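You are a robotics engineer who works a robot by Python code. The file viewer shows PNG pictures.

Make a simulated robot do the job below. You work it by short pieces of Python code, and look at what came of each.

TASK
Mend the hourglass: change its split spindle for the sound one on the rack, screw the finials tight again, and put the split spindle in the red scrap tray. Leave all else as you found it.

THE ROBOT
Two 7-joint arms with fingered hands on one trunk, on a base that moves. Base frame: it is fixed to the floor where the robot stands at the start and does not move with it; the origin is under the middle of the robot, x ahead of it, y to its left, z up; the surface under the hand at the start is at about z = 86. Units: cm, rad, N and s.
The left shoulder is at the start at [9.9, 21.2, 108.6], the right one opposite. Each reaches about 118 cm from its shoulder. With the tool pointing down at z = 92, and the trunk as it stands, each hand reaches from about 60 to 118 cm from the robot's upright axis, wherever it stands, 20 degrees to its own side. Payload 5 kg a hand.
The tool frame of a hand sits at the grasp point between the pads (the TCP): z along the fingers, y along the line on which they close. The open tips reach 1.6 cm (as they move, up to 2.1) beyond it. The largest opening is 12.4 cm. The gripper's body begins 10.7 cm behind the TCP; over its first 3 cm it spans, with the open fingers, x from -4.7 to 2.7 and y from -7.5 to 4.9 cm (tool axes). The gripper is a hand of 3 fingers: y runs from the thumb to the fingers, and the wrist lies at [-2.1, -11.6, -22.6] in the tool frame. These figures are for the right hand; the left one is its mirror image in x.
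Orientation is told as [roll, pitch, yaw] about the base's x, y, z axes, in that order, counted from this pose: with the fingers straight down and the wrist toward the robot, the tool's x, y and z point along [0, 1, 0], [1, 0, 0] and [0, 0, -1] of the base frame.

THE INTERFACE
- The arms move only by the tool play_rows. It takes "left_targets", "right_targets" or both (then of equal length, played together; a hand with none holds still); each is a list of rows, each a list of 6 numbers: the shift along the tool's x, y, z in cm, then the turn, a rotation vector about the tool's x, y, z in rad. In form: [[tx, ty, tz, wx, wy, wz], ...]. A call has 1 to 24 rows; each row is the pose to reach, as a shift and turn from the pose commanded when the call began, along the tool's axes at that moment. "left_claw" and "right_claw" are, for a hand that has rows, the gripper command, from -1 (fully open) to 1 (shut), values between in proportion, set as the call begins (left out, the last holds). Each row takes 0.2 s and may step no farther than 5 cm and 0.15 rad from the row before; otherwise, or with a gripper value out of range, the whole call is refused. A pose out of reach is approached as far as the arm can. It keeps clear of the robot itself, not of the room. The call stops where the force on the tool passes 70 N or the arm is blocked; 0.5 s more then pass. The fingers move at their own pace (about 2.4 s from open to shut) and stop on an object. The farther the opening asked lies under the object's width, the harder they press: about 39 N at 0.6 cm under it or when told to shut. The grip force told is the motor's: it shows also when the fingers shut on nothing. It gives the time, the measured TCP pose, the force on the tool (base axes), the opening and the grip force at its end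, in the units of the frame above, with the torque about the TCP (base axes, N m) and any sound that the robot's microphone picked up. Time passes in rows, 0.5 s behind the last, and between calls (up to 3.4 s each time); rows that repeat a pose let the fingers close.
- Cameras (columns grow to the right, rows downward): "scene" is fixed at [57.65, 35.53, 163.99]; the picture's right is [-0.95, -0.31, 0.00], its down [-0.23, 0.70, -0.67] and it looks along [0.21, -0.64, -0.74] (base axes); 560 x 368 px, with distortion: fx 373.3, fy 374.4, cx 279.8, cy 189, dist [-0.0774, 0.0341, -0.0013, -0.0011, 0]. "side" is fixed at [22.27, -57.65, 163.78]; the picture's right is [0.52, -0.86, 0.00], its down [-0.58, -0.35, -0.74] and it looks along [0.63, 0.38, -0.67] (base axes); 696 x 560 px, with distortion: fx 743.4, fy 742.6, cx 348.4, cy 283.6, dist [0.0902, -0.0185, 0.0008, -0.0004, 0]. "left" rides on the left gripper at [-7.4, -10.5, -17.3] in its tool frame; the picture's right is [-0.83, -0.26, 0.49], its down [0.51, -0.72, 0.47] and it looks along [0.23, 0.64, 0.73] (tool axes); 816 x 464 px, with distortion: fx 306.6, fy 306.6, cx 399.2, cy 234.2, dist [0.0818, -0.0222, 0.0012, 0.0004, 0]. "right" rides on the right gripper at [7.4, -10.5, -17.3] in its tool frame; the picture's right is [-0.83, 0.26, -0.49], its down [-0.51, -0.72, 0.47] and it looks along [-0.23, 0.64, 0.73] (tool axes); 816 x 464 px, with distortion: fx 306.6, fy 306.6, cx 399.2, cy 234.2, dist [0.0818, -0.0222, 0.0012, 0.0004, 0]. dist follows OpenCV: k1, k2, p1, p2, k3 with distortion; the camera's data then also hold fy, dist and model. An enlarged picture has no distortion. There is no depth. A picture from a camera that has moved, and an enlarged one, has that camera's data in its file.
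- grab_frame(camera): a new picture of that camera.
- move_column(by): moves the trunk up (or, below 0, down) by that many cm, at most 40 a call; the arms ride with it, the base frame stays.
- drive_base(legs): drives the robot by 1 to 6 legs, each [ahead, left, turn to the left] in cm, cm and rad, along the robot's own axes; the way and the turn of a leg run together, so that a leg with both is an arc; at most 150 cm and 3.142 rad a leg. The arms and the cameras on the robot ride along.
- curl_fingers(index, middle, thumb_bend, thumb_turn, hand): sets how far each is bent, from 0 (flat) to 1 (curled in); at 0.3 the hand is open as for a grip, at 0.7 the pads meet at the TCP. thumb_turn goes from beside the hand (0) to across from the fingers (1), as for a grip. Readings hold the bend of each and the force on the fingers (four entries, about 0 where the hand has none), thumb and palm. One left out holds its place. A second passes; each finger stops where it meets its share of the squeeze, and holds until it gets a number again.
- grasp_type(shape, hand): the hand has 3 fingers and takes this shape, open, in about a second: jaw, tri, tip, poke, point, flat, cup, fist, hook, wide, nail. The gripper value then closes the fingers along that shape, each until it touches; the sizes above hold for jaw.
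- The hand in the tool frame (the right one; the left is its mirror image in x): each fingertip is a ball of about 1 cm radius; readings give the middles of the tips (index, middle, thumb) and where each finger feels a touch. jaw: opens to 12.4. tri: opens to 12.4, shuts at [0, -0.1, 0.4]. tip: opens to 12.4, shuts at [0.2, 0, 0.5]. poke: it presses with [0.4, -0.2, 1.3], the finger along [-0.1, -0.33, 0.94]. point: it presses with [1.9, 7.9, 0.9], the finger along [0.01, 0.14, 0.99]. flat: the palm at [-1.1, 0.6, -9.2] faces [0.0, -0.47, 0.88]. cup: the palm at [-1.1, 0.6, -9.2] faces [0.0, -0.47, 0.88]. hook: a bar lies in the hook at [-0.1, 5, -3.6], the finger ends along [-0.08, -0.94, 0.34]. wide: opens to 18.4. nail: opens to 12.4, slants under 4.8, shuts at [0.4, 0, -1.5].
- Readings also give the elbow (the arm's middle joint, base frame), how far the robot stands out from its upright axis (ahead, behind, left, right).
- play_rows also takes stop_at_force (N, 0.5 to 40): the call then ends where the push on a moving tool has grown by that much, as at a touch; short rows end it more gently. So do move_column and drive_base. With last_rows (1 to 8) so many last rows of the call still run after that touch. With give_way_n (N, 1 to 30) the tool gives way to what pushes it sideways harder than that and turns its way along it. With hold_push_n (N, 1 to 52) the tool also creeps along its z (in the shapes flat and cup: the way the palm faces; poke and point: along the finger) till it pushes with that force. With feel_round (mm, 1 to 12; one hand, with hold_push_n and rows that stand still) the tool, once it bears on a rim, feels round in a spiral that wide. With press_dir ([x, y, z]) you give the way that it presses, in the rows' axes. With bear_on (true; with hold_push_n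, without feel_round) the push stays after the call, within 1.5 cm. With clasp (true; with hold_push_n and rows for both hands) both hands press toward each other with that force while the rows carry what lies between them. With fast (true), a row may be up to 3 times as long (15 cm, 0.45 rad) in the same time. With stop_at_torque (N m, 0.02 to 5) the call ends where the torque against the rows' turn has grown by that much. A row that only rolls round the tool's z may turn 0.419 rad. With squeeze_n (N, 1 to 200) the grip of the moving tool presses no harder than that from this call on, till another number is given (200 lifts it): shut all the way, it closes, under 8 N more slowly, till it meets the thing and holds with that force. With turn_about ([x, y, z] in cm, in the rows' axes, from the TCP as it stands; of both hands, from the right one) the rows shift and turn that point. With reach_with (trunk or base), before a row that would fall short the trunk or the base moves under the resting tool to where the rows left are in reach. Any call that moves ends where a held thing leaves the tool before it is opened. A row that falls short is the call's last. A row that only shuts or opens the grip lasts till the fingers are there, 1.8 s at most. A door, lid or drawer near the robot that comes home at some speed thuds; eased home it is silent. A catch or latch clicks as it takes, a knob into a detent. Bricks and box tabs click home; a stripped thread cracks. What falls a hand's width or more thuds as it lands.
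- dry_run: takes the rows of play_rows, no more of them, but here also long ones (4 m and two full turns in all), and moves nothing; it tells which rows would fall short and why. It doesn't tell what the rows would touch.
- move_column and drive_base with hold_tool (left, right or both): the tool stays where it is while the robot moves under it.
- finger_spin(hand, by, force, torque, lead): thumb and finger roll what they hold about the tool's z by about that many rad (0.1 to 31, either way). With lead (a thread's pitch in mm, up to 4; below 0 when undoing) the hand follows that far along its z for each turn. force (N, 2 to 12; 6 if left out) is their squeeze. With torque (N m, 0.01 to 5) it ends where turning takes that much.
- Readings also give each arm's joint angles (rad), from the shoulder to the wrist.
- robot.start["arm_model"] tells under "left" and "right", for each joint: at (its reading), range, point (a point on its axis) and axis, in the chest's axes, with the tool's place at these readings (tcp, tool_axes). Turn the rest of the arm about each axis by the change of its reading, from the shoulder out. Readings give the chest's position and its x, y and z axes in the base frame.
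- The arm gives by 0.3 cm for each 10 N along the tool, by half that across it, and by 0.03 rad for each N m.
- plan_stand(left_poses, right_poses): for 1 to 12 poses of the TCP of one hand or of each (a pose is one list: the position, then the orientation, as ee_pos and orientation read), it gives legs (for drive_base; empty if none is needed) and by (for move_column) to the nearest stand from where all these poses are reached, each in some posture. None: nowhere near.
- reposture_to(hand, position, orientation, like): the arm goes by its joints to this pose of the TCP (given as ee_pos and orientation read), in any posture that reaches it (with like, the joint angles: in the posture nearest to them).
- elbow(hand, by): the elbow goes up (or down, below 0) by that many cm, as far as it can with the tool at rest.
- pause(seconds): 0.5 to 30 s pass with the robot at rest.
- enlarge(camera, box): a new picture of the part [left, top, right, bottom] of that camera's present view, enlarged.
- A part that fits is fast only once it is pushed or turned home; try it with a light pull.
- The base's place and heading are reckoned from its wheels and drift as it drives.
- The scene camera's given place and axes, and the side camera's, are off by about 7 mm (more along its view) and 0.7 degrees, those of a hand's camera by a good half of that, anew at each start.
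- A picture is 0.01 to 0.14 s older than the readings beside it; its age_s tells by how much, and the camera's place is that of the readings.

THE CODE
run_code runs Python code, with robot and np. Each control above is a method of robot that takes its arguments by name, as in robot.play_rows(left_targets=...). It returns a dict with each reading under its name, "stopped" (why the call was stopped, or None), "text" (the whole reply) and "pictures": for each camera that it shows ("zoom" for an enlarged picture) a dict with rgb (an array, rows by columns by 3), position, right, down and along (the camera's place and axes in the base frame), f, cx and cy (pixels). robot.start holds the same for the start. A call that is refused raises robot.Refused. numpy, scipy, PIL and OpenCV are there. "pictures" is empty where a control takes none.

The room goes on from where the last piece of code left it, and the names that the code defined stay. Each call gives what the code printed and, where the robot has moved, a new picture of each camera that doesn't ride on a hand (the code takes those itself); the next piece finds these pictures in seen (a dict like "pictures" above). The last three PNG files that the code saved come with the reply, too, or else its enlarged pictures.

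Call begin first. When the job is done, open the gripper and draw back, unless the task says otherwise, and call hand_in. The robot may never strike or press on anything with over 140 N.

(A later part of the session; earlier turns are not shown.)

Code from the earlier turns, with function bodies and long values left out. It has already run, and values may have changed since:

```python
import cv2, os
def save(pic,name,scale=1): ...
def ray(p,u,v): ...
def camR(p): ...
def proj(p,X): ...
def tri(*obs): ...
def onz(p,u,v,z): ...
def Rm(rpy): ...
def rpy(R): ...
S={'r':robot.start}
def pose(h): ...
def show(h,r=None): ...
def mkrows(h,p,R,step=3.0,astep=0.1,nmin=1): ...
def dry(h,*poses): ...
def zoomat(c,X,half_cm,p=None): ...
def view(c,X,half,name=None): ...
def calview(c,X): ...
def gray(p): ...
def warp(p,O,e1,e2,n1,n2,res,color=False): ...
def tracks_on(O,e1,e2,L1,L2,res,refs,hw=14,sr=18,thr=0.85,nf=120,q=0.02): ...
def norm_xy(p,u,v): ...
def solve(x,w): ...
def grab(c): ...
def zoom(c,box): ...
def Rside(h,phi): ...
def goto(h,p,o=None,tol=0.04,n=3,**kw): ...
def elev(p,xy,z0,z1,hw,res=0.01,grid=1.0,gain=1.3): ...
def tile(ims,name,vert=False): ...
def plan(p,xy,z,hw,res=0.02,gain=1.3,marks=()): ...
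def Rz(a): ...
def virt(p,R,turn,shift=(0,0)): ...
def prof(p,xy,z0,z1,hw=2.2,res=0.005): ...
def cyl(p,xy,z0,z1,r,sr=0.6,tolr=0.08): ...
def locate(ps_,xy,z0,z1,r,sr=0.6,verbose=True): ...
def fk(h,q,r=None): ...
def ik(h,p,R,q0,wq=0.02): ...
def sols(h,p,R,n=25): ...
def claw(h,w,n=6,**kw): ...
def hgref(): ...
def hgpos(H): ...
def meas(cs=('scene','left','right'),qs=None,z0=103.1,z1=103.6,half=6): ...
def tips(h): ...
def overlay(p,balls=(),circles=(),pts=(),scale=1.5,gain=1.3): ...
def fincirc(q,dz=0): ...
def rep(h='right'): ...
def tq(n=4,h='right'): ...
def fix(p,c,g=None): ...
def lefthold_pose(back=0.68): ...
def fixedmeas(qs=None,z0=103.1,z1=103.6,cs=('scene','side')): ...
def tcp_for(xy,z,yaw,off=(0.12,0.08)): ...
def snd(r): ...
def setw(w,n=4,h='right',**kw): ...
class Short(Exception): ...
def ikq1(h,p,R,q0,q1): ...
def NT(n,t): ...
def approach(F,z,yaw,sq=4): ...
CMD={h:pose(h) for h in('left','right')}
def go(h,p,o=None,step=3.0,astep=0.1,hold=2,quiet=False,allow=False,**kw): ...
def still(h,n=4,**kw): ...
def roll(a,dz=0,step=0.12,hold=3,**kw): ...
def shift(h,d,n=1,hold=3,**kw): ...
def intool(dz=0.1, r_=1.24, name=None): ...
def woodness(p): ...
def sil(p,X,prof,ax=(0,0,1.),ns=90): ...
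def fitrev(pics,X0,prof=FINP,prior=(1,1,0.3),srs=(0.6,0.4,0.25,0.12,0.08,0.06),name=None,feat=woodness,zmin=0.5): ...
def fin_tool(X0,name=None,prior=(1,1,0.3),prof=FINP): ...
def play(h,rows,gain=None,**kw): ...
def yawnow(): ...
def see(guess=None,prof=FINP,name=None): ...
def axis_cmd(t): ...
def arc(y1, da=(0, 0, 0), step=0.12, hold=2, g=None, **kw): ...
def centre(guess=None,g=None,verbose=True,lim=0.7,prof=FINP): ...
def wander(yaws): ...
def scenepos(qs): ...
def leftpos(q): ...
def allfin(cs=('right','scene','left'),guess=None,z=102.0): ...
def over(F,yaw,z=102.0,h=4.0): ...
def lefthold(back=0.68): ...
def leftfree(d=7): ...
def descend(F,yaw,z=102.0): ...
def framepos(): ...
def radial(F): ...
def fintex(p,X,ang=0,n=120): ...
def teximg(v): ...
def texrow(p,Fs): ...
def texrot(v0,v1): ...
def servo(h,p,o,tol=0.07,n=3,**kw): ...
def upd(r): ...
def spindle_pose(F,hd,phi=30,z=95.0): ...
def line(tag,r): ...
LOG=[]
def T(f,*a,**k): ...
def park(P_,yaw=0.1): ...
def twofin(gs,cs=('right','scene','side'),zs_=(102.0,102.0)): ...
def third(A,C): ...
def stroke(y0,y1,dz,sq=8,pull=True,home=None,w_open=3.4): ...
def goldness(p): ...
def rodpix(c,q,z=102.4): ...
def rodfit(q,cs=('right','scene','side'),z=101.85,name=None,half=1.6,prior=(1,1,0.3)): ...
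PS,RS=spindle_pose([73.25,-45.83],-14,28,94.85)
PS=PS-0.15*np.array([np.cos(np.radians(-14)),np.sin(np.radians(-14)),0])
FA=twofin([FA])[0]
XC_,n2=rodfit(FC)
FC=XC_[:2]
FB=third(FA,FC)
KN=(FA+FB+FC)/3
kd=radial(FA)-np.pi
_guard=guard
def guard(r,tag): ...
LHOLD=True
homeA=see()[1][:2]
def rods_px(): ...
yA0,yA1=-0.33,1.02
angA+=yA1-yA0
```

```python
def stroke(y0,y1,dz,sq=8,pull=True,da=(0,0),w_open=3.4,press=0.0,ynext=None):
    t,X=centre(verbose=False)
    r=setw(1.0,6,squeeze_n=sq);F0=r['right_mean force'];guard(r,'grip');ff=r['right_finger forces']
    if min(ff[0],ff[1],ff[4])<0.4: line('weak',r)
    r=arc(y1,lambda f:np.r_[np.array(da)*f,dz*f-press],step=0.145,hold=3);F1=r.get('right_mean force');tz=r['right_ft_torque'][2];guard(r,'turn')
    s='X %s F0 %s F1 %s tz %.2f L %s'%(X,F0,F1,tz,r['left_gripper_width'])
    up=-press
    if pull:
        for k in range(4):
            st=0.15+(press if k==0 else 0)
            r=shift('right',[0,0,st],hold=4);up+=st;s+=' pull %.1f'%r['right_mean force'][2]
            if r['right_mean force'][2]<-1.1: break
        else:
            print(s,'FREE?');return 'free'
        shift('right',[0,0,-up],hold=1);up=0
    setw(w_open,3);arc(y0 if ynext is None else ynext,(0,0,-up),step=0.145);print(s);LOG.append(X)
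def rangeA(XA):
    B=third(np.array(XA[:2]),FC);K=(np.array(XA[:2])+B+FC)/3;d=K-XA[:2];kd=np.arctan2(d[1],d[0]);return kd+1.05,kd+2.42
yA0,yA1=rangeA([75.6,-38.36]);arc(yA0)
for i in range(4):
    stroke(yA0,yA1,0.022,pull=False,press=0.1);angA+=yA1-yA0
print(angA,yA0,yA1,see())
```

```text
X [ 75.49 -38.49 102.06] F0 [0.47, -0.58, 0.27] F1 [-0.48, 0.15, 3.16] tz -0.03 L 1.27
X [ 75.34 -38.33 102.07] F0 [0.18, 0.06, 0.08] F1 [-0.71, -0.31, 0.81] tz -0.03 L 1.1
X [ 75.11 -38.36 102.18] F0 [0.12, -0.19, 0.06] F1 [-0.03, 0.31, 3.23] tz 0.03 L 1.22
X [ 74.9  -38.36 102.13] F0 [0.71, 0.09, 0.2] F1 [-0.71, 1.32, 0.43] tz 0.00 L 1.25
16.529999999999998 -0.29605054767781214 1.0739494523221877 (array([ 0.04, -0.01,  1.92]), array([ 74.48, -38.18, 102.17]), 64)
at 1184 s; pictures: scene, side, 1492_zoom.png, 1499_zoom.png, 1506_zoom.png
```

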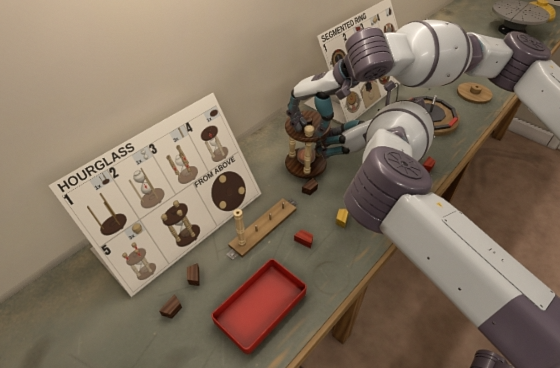

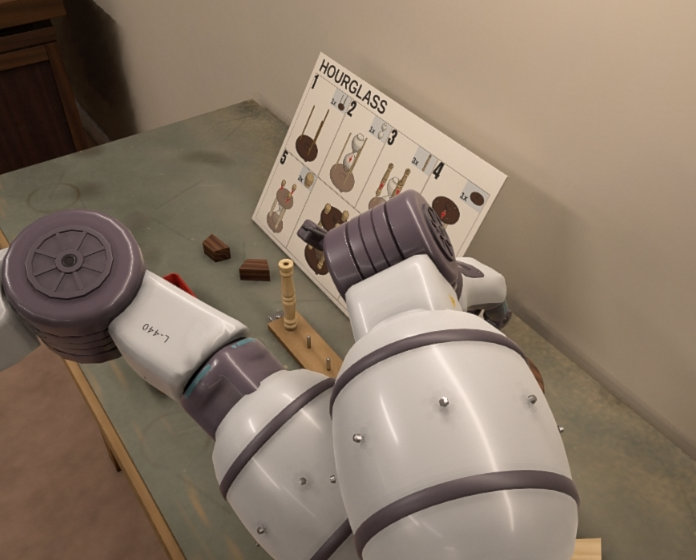

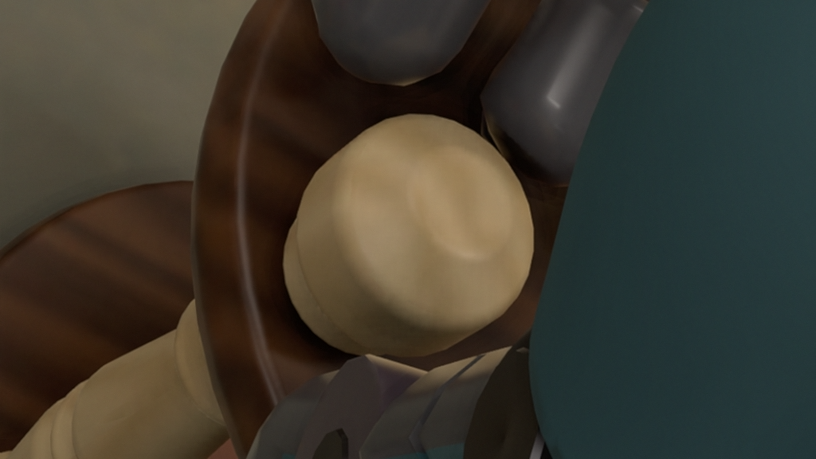

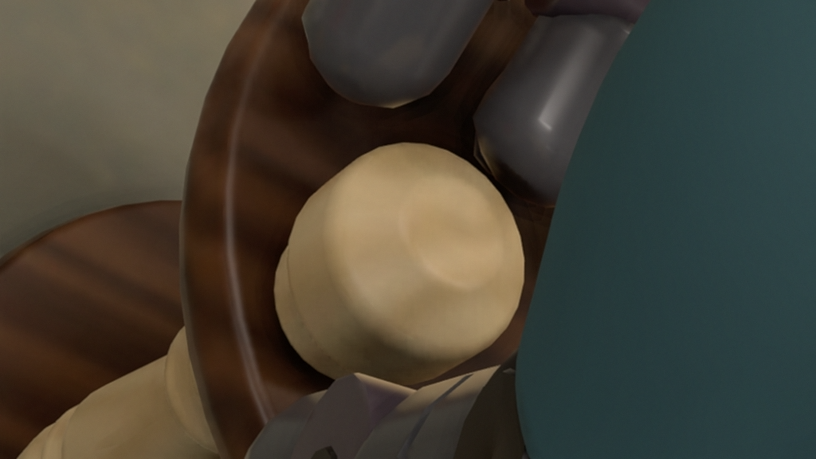

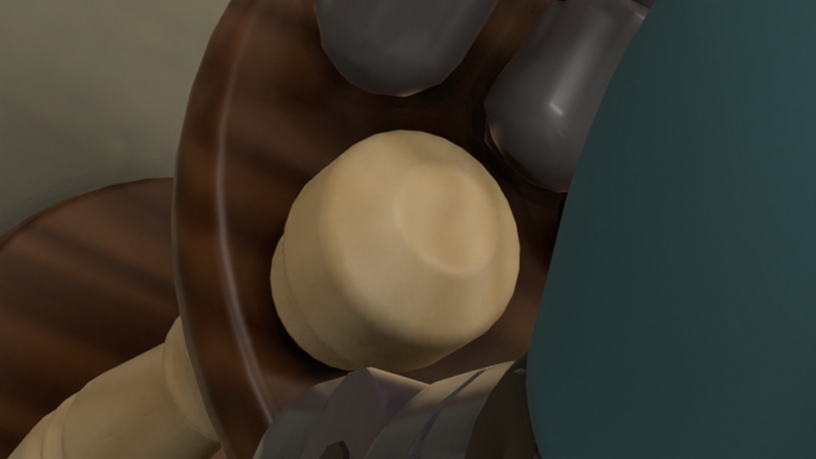

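```python
t,XA_,n=see();FA=XA_[:2];FB=third(FA,FC);KN=(FA+FB+FC)/3;print(KN)
zq=zoomat('scene',[74,-38,88],9)
plan(zq,[74.5,-39],87.8,9,0.025,marks=[(*KN,6.2)]).save('a.png')
save(zq,'b.png',1.5)
save(zoomat('left',np.r_[KN,95],6),'c.png',1.2)
rep('left')
```

```text
[ 76.1  -42.37]
  meanF [0.33, 0.11, -0.27] tips [[-0.79, 1.45, 0.55], [1.5, 1.54, 0.54], [-0.03, -1.75, 0.36]] touch [[-0.54, 0.91, 0.36], [1.4, 0.91, 0.71], [0.01, -0.87, 0.23]]
at 1184 s; pictures: a.png, b.png, c.png
```

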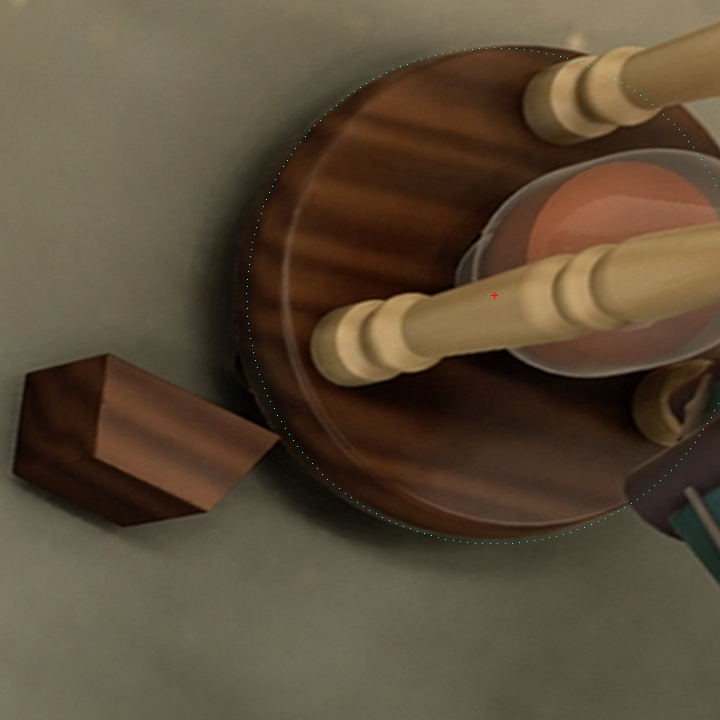

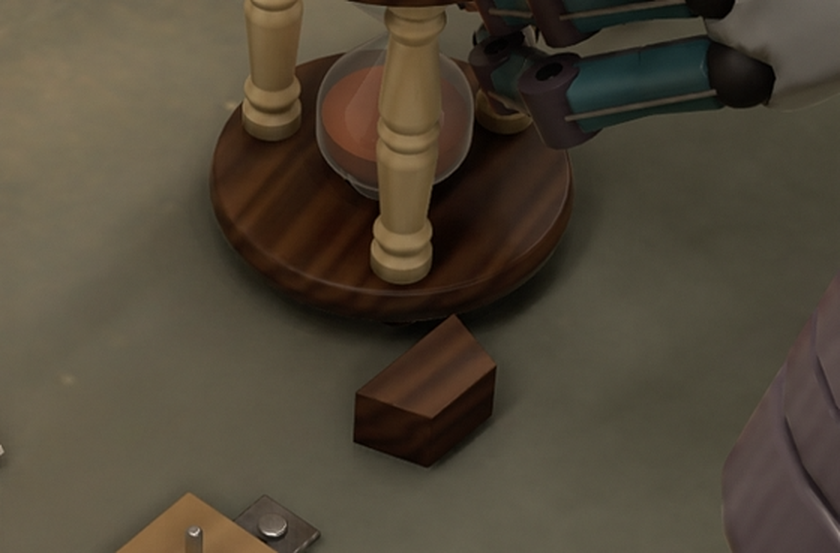

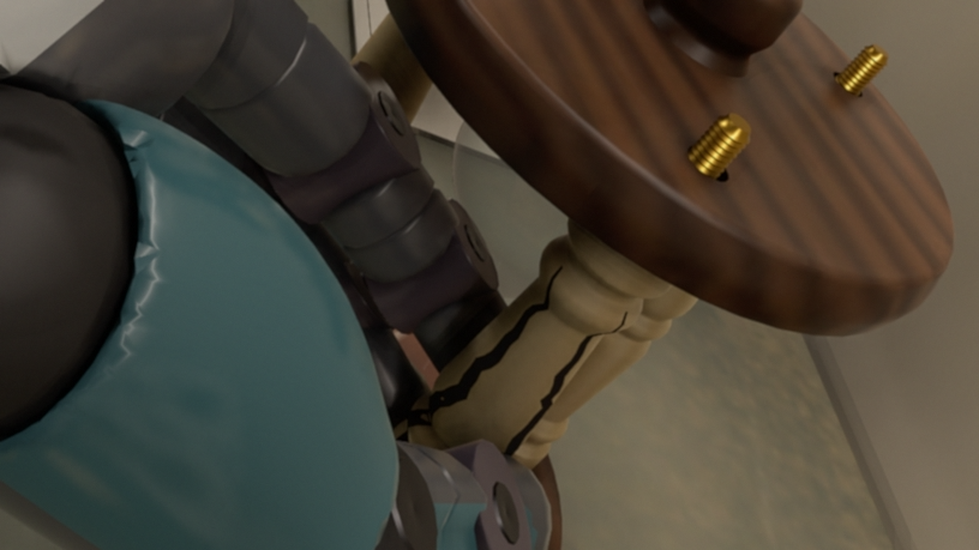

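```python
LHOLD=False
shift('right',[0,0,4],n=4,hold=1);go('right',[74,-48,114],[0,0,0.4]);go('right',[68,-60,115],[0,0,0.7])
CMD['left']=pose('left')
setw(2.8,5,'left');p,R=CMD['left'];go('left',p-8*R[:,2],R,step=1.0,stop_at_force=3)
def frame(gA,gB,gC,zA=102.1):
    A=twofin([gA],zs_=(zA,))[0];B=rodfit(gB)[0][:2];C=rodfit(gC)[0][:2];K=(A+B+C)/3
    print('frame',K,np.degrees(np.arctan2(*(A-C)[::-1])),[round(float(np.linalg.norm(a_-b_)),2) for a_,b_ in ((A,B),(B,C),(A,C))]);return A,B,C,K
FA,FB,FC,KN=frame(FA,FB,FC)
go('left',[66,-34,104],Rside(-45,38))
r=upd(robot.grasp_type(shape='poke',hand='left'));CMD['left']=pose('left');print(r['left_fingertips'])
RP_=Rside(-62,48)
def tipto(b,**kw): return go('left',np.array(b)-RP_@np.array(S['r']['left_fingertips'][0]),RP_,**kw)
B0=np.r_[KN+7.9*np.array([np.cos(np.radians(95)),np.sin(np.radians(95))]),87.9]
d=dry('left',(B0+[-3,3,9],RP_),(B0+[0,0,3],RP_),(B0,RP_),(B0+[3,-5,0],RP_))
```

```text
right t 1187.5 pos [73.84, -47.86, 114.12] ori [-0.002, -0.002, 0.401] F [0.3, -0.5, -0.4] T [-0.01, -0.03, 0.0] w 3.46 gf 0.0 ff [0.1, 0.0, 0.0, 0.0, 0.0, 0.0] stop None
right t 1189.4 pos [67.89, -60.05, 115.1] ori [0.0, 0.003, 0.699] F [0.0, 0.4, -0.1] T [0.0, 0.01, 0.02] w 3.46 gf 0.1 ff [0.0, 0.0, 0.1, 0.0, 0.0, 0.1] stop None
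left t 1195.2 pos [65.91, -43.88, 98.58] ori [-1.081, 0.0, 1.323] F [1.2, -0.9, 1.2] T [-0.02, 0.04, 0.0] w 2.79 gf 0.1 ff [0.0, 0.0, 0.0, 0.0, 0.0, 0.0] stop None
[ 74.76 -38.07 102.16] 95
frame [ 76.2  -42.45] 78.2207863719117 [7.98, 7.97, 7.98]
left t 1197.2 pos [66.02, -33.93, 104.12] ori [-0.907, 0.001, 0.788] F [-0.7, 0.4, 0.3] T [-0.02, -0.02, -0.04] w 2.79 gf 0.0 ff [0.1, 0.0, 0.1, 0.0, 0.0, 0.0] stop None
[[-0.45, 0.62, 0.46], [1.28, -0.38, -5.5], [-1.45, -0.22, -4.45]]
every row is in reach
left fingertips at the last pose, as now bent (base frame): [[79.2, -39.8, 87.7], [75.9, -35.6, 91.0], [77.3, -37.9, 92.1]]
at 1199 s; pictures: scene, side, 1532_zoom.png, 1534_zoom.png, 1536_zoom.png
```

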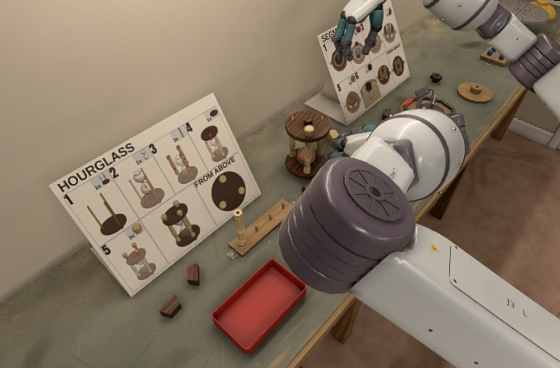

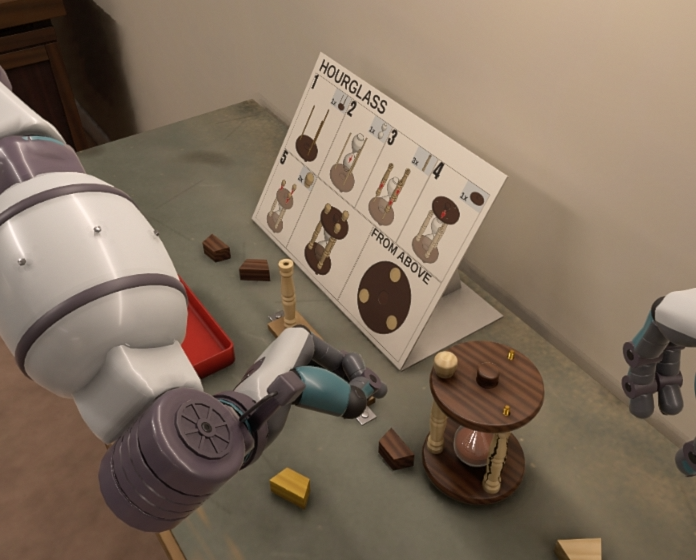

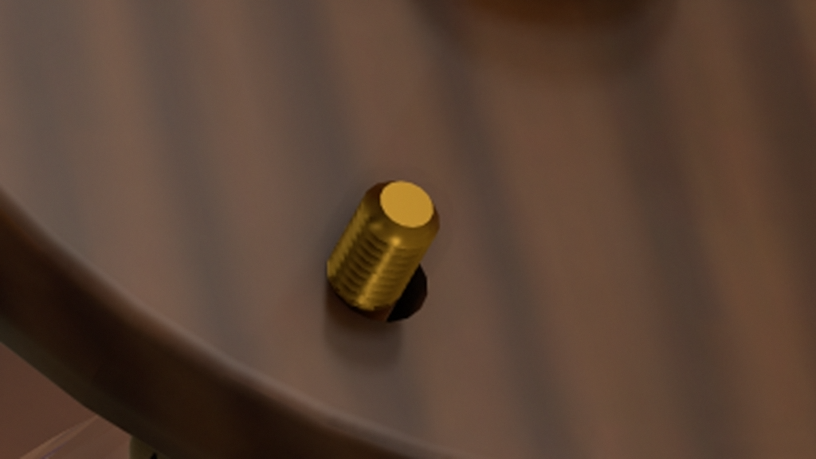

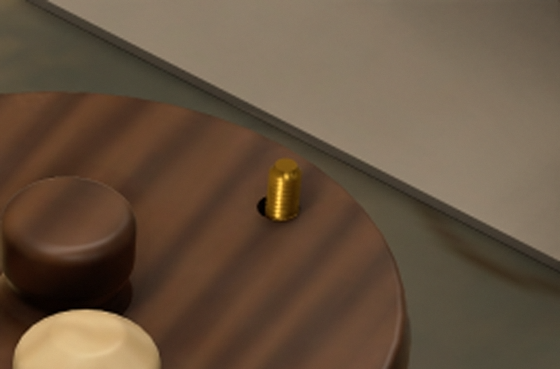

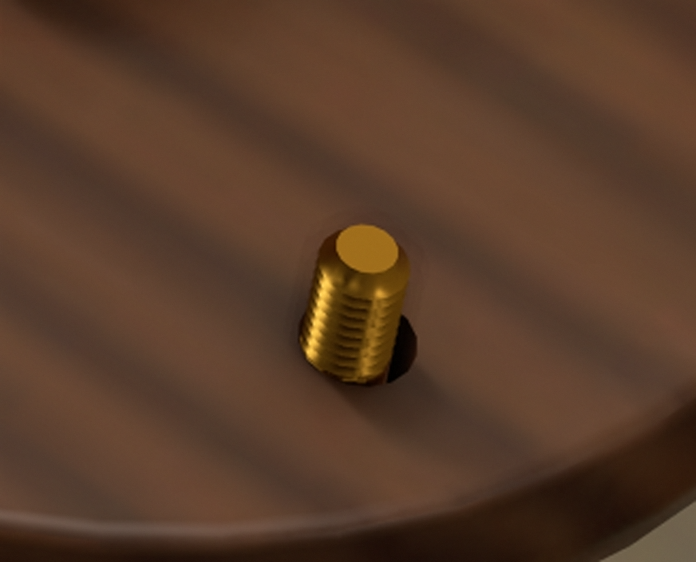

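```python
B0=np.r_[KN+7.9*np.array([np.cos(np.radians(92)),np.sin(np.radians(92))]),87.9]
tipto(B0+[-2.5,4,10]);tipto(B0+[0,0.5,3.0],step=1.5)
tipto(B0,step=0.6,stop_at_force=2)
print(tips('left'))
overlay(zoomat('scene',B0,7),[(tips('left')[0],0.87)]).save('a.png');overlay(zoomat('side',B0,7),[(tips('left')[0],0.87)],scale=1.2).save('b.png');save(zoomat('right',B0+[0,-4,3],9),'c.png')
```

```text
left t 1200.5 pos [72.4, -30.05, 97.69] ori [-0.736, -0.002, 0.485] F [0.3, 1.0, -0.1] T [0.01, 0.0, 0.01] w 0.02 gf 0.0 ff [0.1, 0.1, 0.1, 0.0, 0.0, 0.0] stop None
left t 1202.2 pos [75.59, -33.8, 90.97] ori [-0.736, -0.002, 0.485] F [0.4, -0.6, 0.0] T [0.02, -0.02, 0.01] w 0.02 gf 0.0 ff [0.1, 0.1, 0.0, 0.0, 0.1, 0.0] stop None
left t 1204.0 pos [75.57, -34.06, 87.95] ori [-0.736, -0.002, 0.485] F [1.2, -0.4, 0.0] T [-0.04, -0.04, 0.0] w 0.02 gf 0.0 ff [0.0, 0.1, 0.0, 0.0, 0.0, 0.0] stop None
[[ 75.86 -34.51  87.9 ]
 [ 72.88 -30.09  91.34]
 [ 73.84 -31.93  92.23]]
at 1204 s; pictures: scene, side, a.png, b.png, c.png
```

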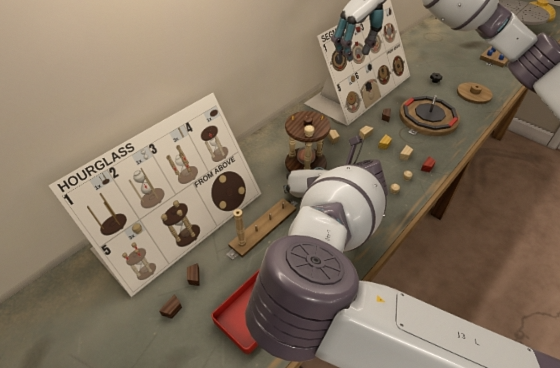

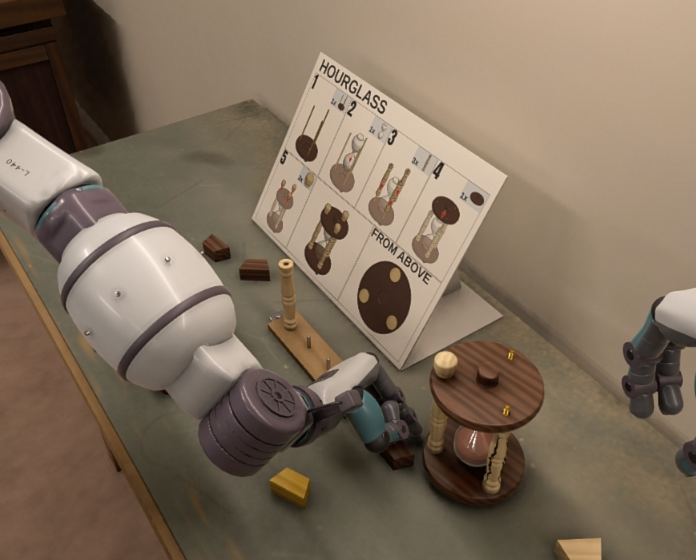

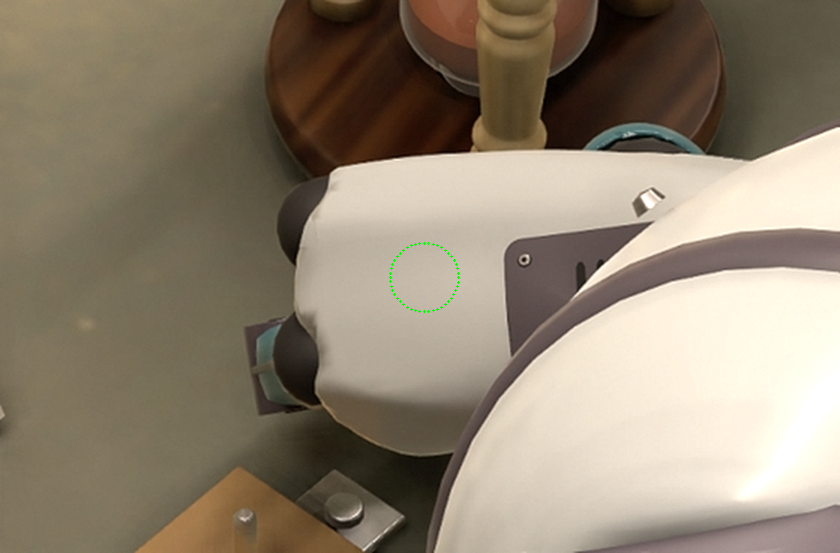

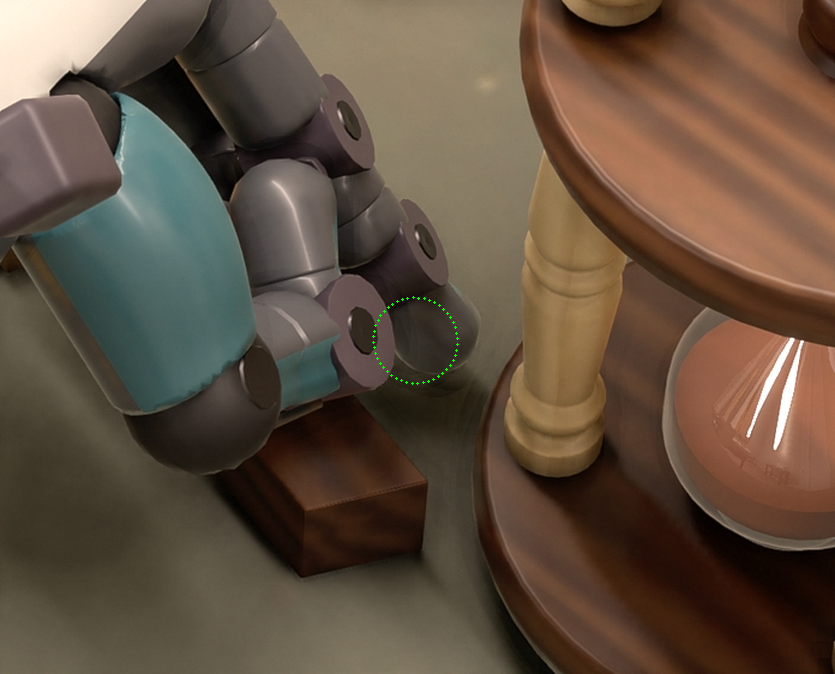

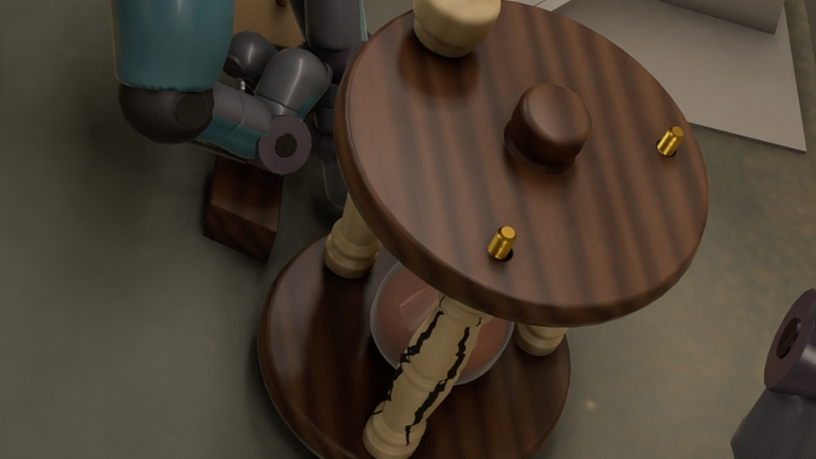

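```python
import inspect
show('left');show('right')
print(tips('left'))
for c in ['left','right']:
    save(grab(c),c+'.png',1)
```

```text
left t 1204.0 pos [75.57, -34.06, 87.95] ori [-0.736, -0.002, 0.485] F [1.2, -0.4, 0.0] T [-0.04, -0.04, 0.0] w 0.02 gf 0.0 ff [0.0, 0.1, 0.0, 0.0, 0.0, 0.0] stop None
right t 1204.0 pos [67.8, -59.97, 115.06] ori [0.0, 0.002, 0.699] F [0.4, 0.2, -0.7] T [0.03, 0.0, 0.04] w 3.46 gf 0.2 ff [0.1, 0.0, 0.0, 0.1, 0.0, 0.0] stop None
[[ 75.86 -34.51  87.9 ]
 [ 72.88 -30.09  91.34]
 [ 73.84 -31.93  92.23]]
at 1204 s; pictures: left.png, right.png
```

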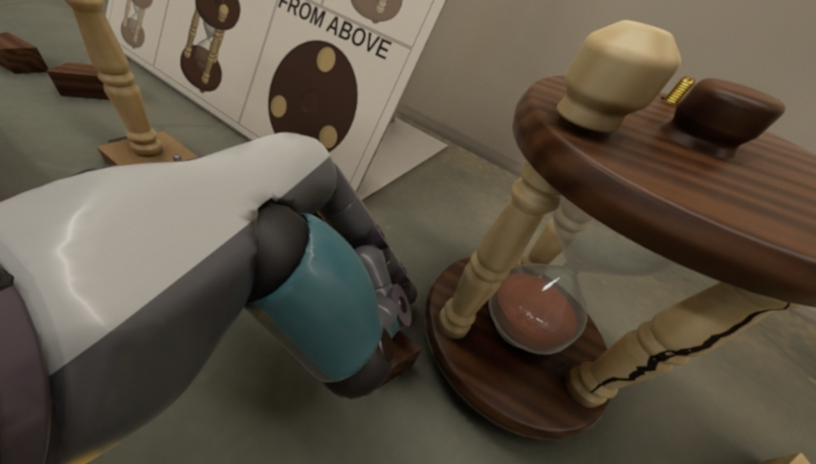

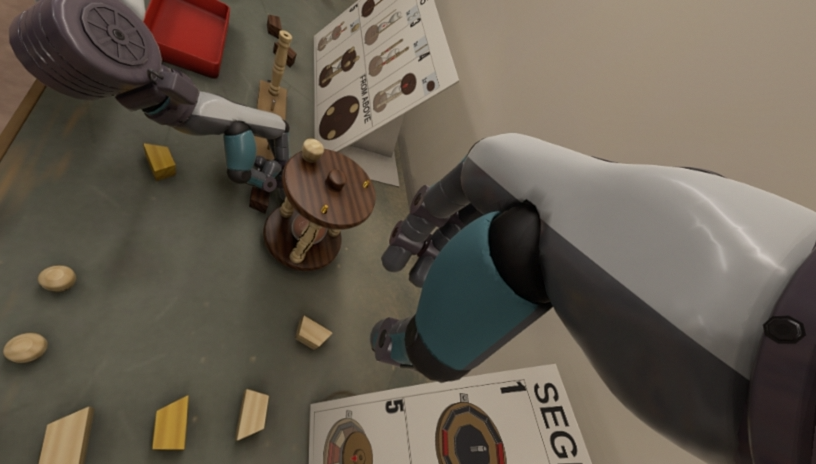

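```python
b0=tips('left')[0].copy()
dirp=np.array([0.4,-0.92,0])
r=tipto(b0+dirp*2.4,step=0.2,stop_at_force=8,allow=True)
print(r.get('left_mean force'),tips('left')[0])
g=np.array([0.3,-1.5])
FA,FB,FC,KN=frame(FA+g,FB+g,FC+g)
save(grab('left'),'left.png');save(zoomat('right',np.r_[KN,94],14),'right.png')
```

```text
left t 1207.3 pos [76.39, -36.07, 87.9] ori [-0.736, -0.002, 0.486] F [-1.1, 1.9, 0.2] T [-0.02, -0.02, -0.02] w 0.02 gf 0.1 ff [1.3, 0.0, 0.0, 0.1, 0.0, 0.0] stop None
[0.62, 1.47, -0.42] [ 76.84 -36.46  87.85]
[ 75.07 -38.93 102.15] 84
frame [ 76.29 -43.41] 75.55454874143403 [7.98, 7.98, 8.07]
at 1207 s; pictures: scene, side, left.png, right.png
```

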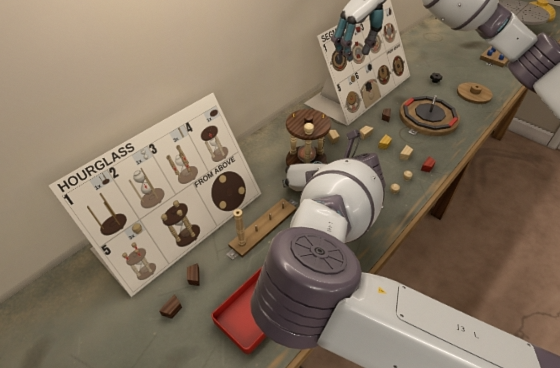

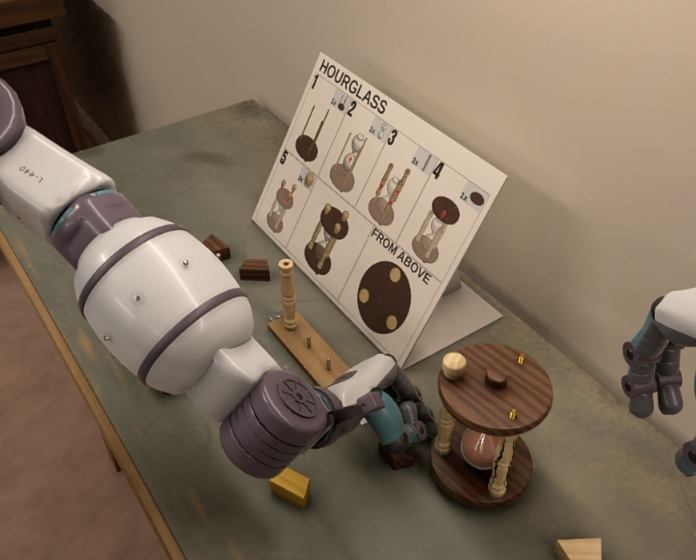

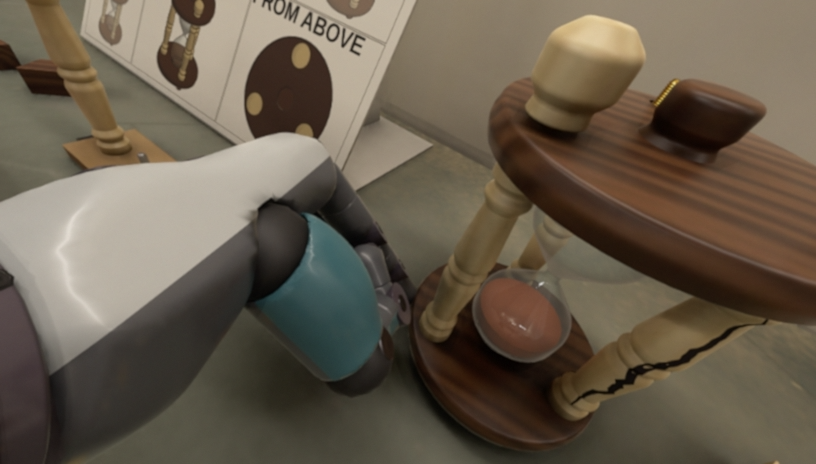

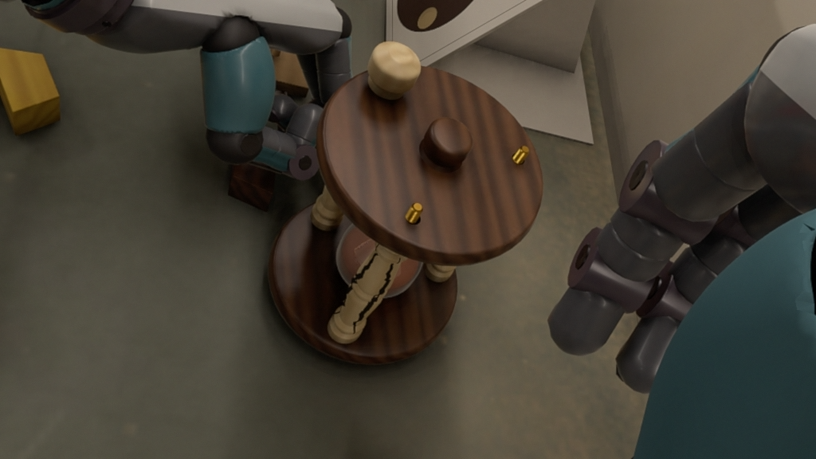

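```python
b0=tips('left')[0].copy()
dirp=np.array([0.42,-0.9,0])
r=tipto(np.r_[(b0+dirp*2.2)[:2],87.9],step=0.2,stop_at_force=8,allow=True)
print(r.get('left_mean force'),tips('left')[0])
g=np.array([0.0,-1.7])
FA,FB,FC,KN=frame(FA+g+[0.4,0],FB+g+[0,-0.4],FC+g+[-0.3,0.3])
save(grab('left'),'left.png');save(zoomat('right',np.r_[KN,94],14),'right.png')
```

```text
left t 1210.1 pos [77.2, -37.84, 87.8] ori [-0.736, -0.002, 0.485] F [-0.4, 1.3, -0.2] T [0.01, -0.02, 0.0] w 0.02 gf 0.0 ff [1.4, 0.0, 0.1, 0.0, 0.0, 0.0] stop None
[-0.41, 1.64, 0.57] [ 77.59 -38.33  87.83]
[ 75.34 -40.6  102.15] 83
frame [ 76.23 -45.15] 71.48041358084782 [7.97, 7.96, 8.05]
at 1210 s; pictures: scene, side, left.png, right.png
```

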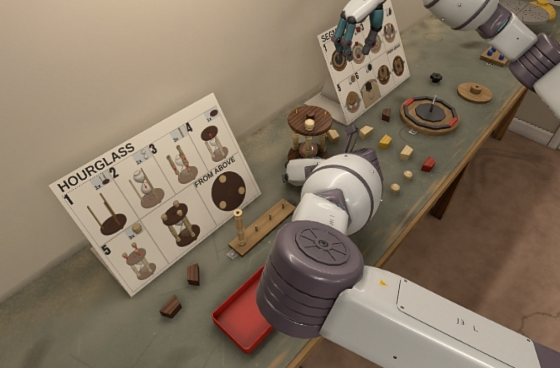

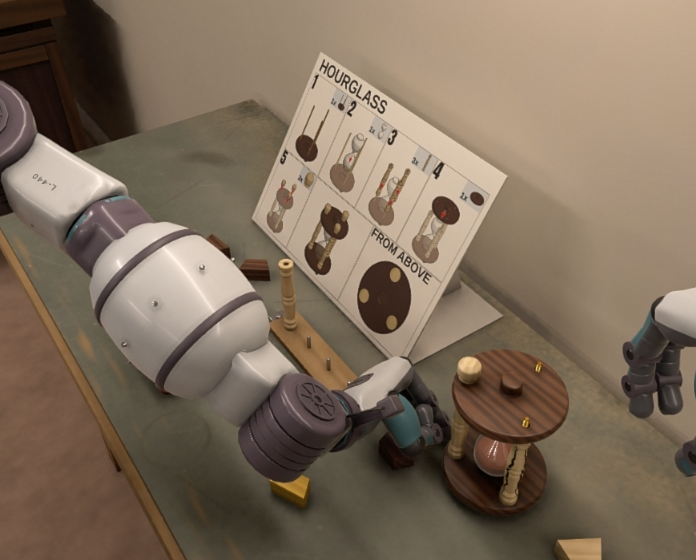

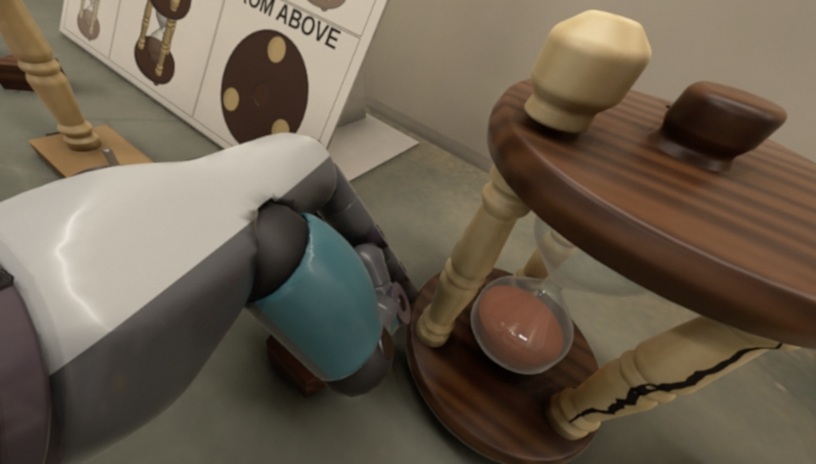

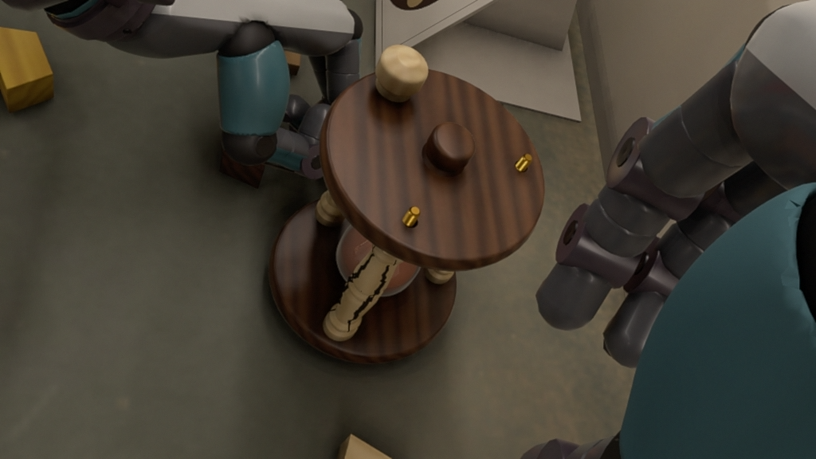

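```python
p,R=CMD['left']
go('left',p+np.array([-0.3,0.8,0.5]),R,step=0.5,quiet=True)
go('left',p-R[:,2]*10+[0,0,1],R,step=2)
go('left',[66,-33,99],Rside(-35,35),step=2.5)
upd(robot.grasp_type(shape='jaw',hand='left'));CMD['left']=pose('left')
setw(3.1,8,'left');show('left')
pC,RC=spindle_pose(FC,-14,28,94.85);fwC=np.array([np.cos(np.radians(-14)),np.sin(np.radians(-14)),0]);pC=pC-0.15*fwC
dry('left',(pC-5*fwC,RC),(pC,RC))
go('left',pC-6*fwC+[0,0,0.5],RC,step=2)
servo('left',pC-3.5*fwC,RC)
print(tips('left'),S['r']['left_joints'] if 'left_joints' in S['r'] else S['r'].keys())
FA,FB,FC,KN=frame(FA,FB,FC)
save(grab('left'),'left.png');save(zoomat('right',np.r_[KN,94],14),'right.png')
```

```text
left t 1212.7 pos [74.06, -32.04, 96.19] ori [-0.732, 0.003, 0.487] F [0.0, 0.4, 0.2] T [-0.01, -0.01, 0.02] w 0.02 gf 0.1 ff [0.0, 0.0, 0.0, 0.1, 0.0, 0.0] stop None
left t 1214.7 pos [66.08, -33.02, 99.0] ori [-0.958, 0.003, 0.963] F [-0.5, -0.2, 0.5] T [0.0, -0.03, 0.0] w 0.02 gf 0.0 ff [0.1, 0.0, 0.0, 0.0, 0.0, 0.0] stop None
left t 1219.1 pos [66.08, -33.0, 98.99] ori [-0.958, 0.003, 0.963] F [0.4, -0.1, 0.3] T [-0.04, -0.02, -0.02] w 3.09 gf 0.1 ff [0.0, 0.0, 0.0, 0.1, 0.0, 0.0] stop None
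every row is in reach
left fingertips at the last pose, as now bent (base frame): [[73.7, -45.9, 95.4], [72.6, -45.7, 93.2], [71.9, -50.7, 94.7]]
left t 1221.5 pos [66.13, -46.73, 95.31] ori [-1.083, 0.001, 1.329] F [0.5, -1.3, 0.3] T [-0.01, -0.01, 0.0] w 3.1 gf 0.1 ff [0.0, 0.0, 0.1, 0.0, 0.0, 0.0] stop None
left servo err [-0.    0.16 -0.05] [-1.083, 0.001, 1.327] [0.24, -0.11, -0.28]
[[ 70.37 -45.3   95.32]
 [ 69.3  -44.97  93.24]
 [ 68.59 -50.13  94.77]] dict_keys(['stopped', 'text', 'clock', 'left_ee_pos', 'left_orientation', 'left_wrist_force', 'left_mean force', 'left_ft_torque', 'left_gripper_width', 'left_finger_force', 'left_shape', 'left_bend', 'left_finger forces', 'left_fingertips', 'left_joint angles', 'left_elbow', 'right_ee_pos', 'right_orientation', 'right_wrist_force', 'right_mean force', 'right_ft_torque', 'right_gripper_width', 'right_finger_force', 'right_shape', 'right_bend', 'right_finger forces', 'right_fingertips', 'right_joint angles', 'right_elbow', "left joints allow a turn about the tool's z of", 'trunk travel left (down, up)', 'robot x, y, heading', 'stands out', 'chest position', 'chest axes', 'pictures', 'bad'])
[ 75.33 -40.59 102.16] 87
frame [ 76.23 -45.15] 71.52984429789673 [7.98, 7.96, 8.06]
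at 1225 s; pictures: scene, side, left.png, right.png
```

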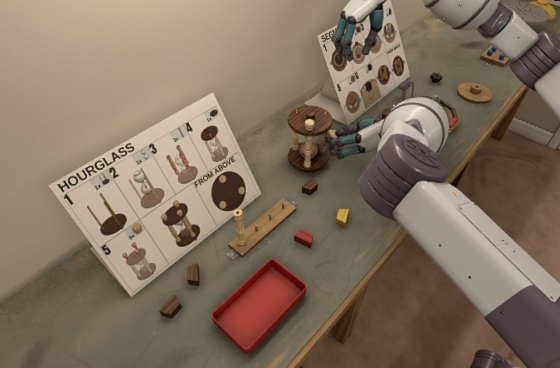

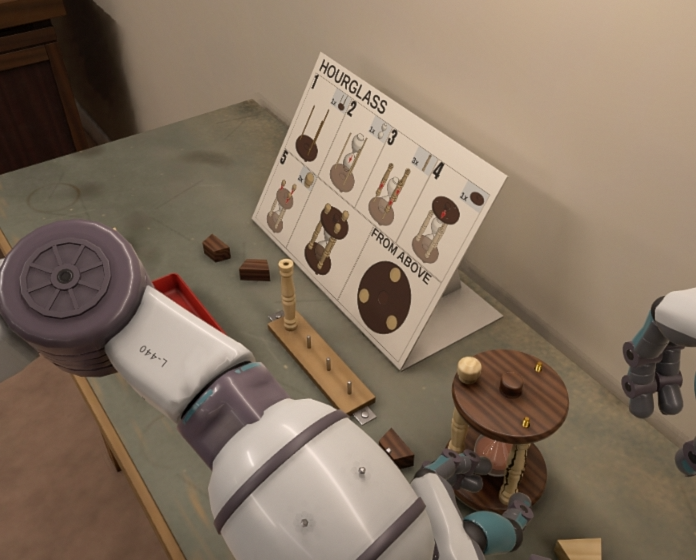

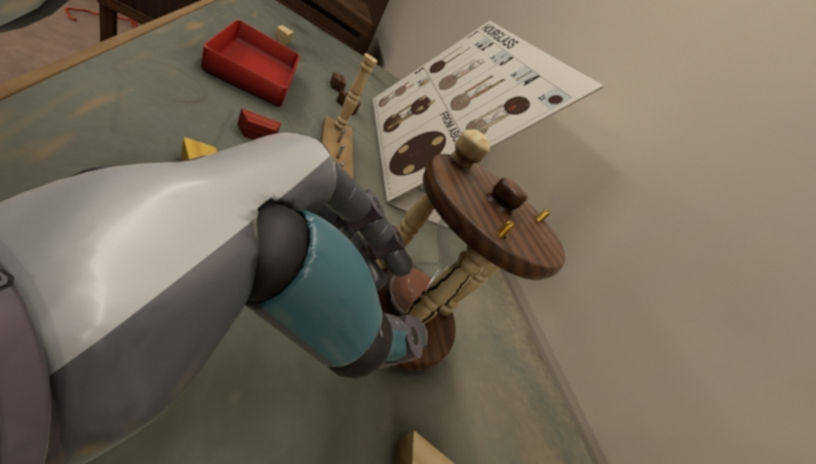

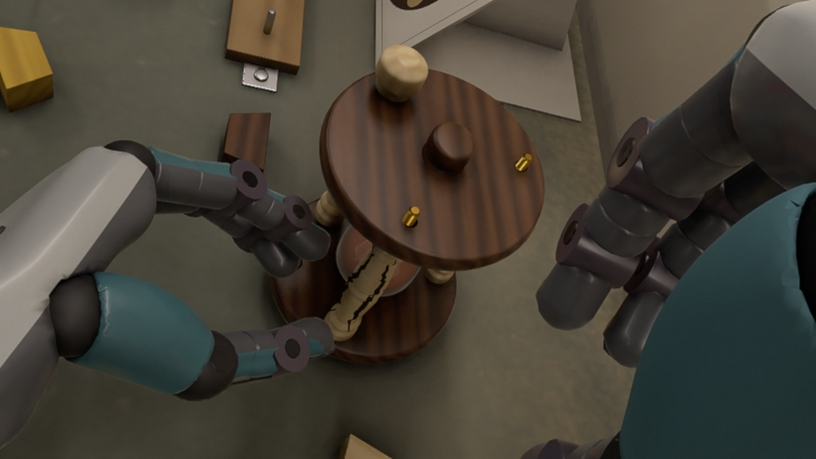

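```python
def holdL(F,hd,phi,z,back=0.0,sq=12,w=0.75):
    p,R=spindle_pose(F,hd,phi,z);fw=np.array([np.cos(np.radians(hd)),np.sin(np.radians(hd)),0]);p=p-back*fw
    go('left',p,R,step=0.6,stop_at_force=3,quiet=True);servo('left',p,R)
    r=setw(w,8,'left',squeeze_n=4);print('L',r['left_gripper_width'],r['left_finger forces'],r['left_mean force'])
    r=setw(w,5,'left',squeeze_n=sq);print('L',r['left_gripper_width'],r['left_finger forces'],r['left_mean force'])
holdL(FC,-14,28,94.85,0.15)
FA,FB,FC,KN=frame(FA,FB,FC);print(FA,FB,FC)
save(zoomat('right',np.r_[KN,94],14),'right.png')
```

```text
left servo err [0.04 0.02 0.08] [-1.083, 0.001, 1.327] [-0.03, -0.05, 0.14]
L 1.41 [2.4, 2.1, 0.0, 0.0, 3.3, 0.1] [0.26, 0.5, 0.07]
L 1.43 [7.2, 5.0, 0.0, 0.0, 10.6, 0.0] [0.94, 0.86, -0.01]
[ 75.3  -40.63 102.16] 89
frame [ 76.21 -45.17] 71.63618017455407 [7.97, 7.96, 8.02]
[ 75.3  -40.63] [ 80.57 -46.62] [ 72.77 -48.25]
at 1234 s; pictures: scene, side, right.png
```

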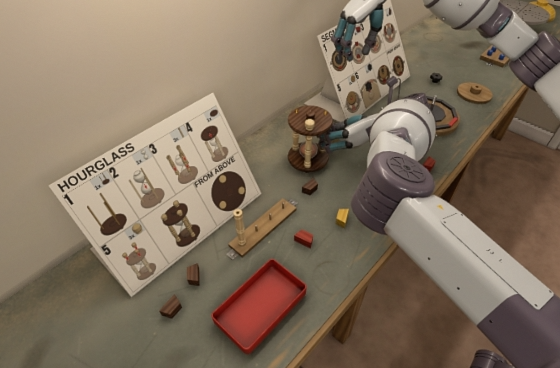

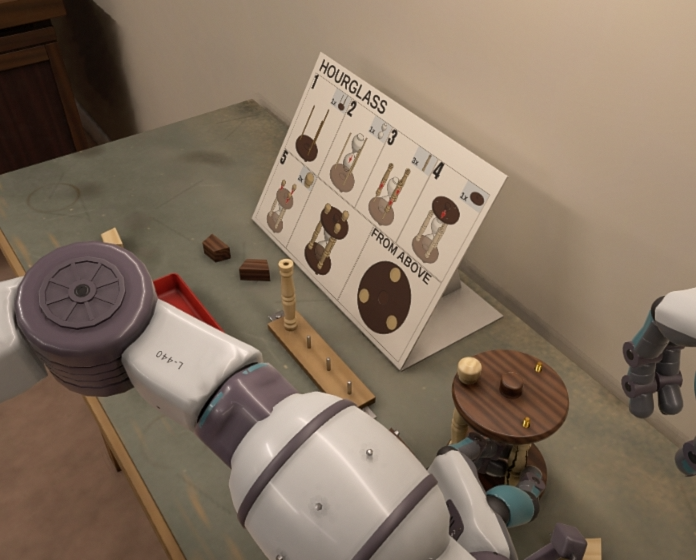

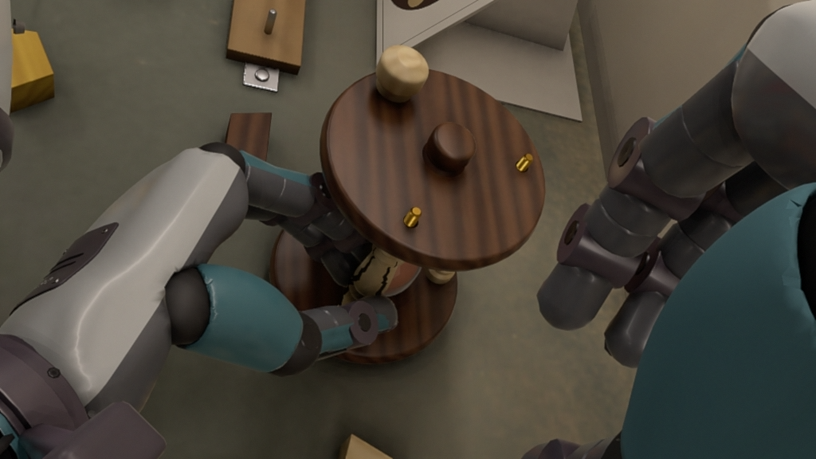

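```python
LHOLD=True
y0,y1=rangeA(FA);print(y0,y1,angA)
dry('right',(over(FA,y0,102.16,8),[0,0,y0]),(over(FA,y0,102.16,0),[0,0,y0]),(over(FA,y1,102.16,0),[0,0,y1]))
go('right',over(FA,0.5,102.16,9),[0,0,0.5])
go('right',over(FA,y0,102.16,5),[0,0,y0])
descend(FA,y0,102.16)
print(S['r']['right_joint angles'])
for k in range(2):
    t,X,n=see();FA=X[:2];y0,y1=rangeA(X);ya=yawnow()
    res=stroke(ya,y1,(y1-ya)/6.283*0.1,pull=False,ynext=y0);angA+=y1-ya;print(angA)
save(grab('right'),'right.png')
```

```text
-0.31770667039363754 1.0522933296063623 16.529999999999998
every row is in reach
right fingertips at the last pose, as now bent (base frame): [[75.6, -37.9, 103.6], [77.8, -39.1, 103.6], [73.9, -43.3, 103.8]]
right t 1236.3 pos [74.89, -40.8, 112.81] ori [-0.001, 0.004, 0.497] F [0.5, -0.8, -0.1] T [-0.01, 0.01, -0.03] w 3.48 gf 0.1 ff [0.0, 0.1, 0.0, 0.0, 0.0, 0.1] stop None
right t 1238.7 pos [75.09, -40.66, 109.22] ori [0.002, 0.0, -0.323] F [-0.1, -0.6, 0.2] T [0.0, -0.01, 0.03] w 3.48 gf 0.2 ff [0.0, 0.0, 0.0, 0.0, 0.0, 0.0] stop None
 seen [-0.31 -0.15  4.36] [ 74.94 -40.67 102.29] 47
 seen [0.04 0.25 1.94] [ 75.03 -40.75 102.13] 66
[2.162, 0.771, -1.269, 1.758, 1.087, -1.499, 0.955]
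X [ 75.04 -40.75 102.12] F0 [0.3, -0.06, 0.31] F1 [-1.33, 0.41, 0.05] tz -0.03 L 1.34
17.927062985087854
X [ 74.85 -40.73 102.24] F0 [0.14, 0.23, 0.12] F1 [-1.1, 1.21, 0.05] tz -0.04 L 1.22
19.32144890519719
at 1263 s; pictures: scene, side, right.png
```

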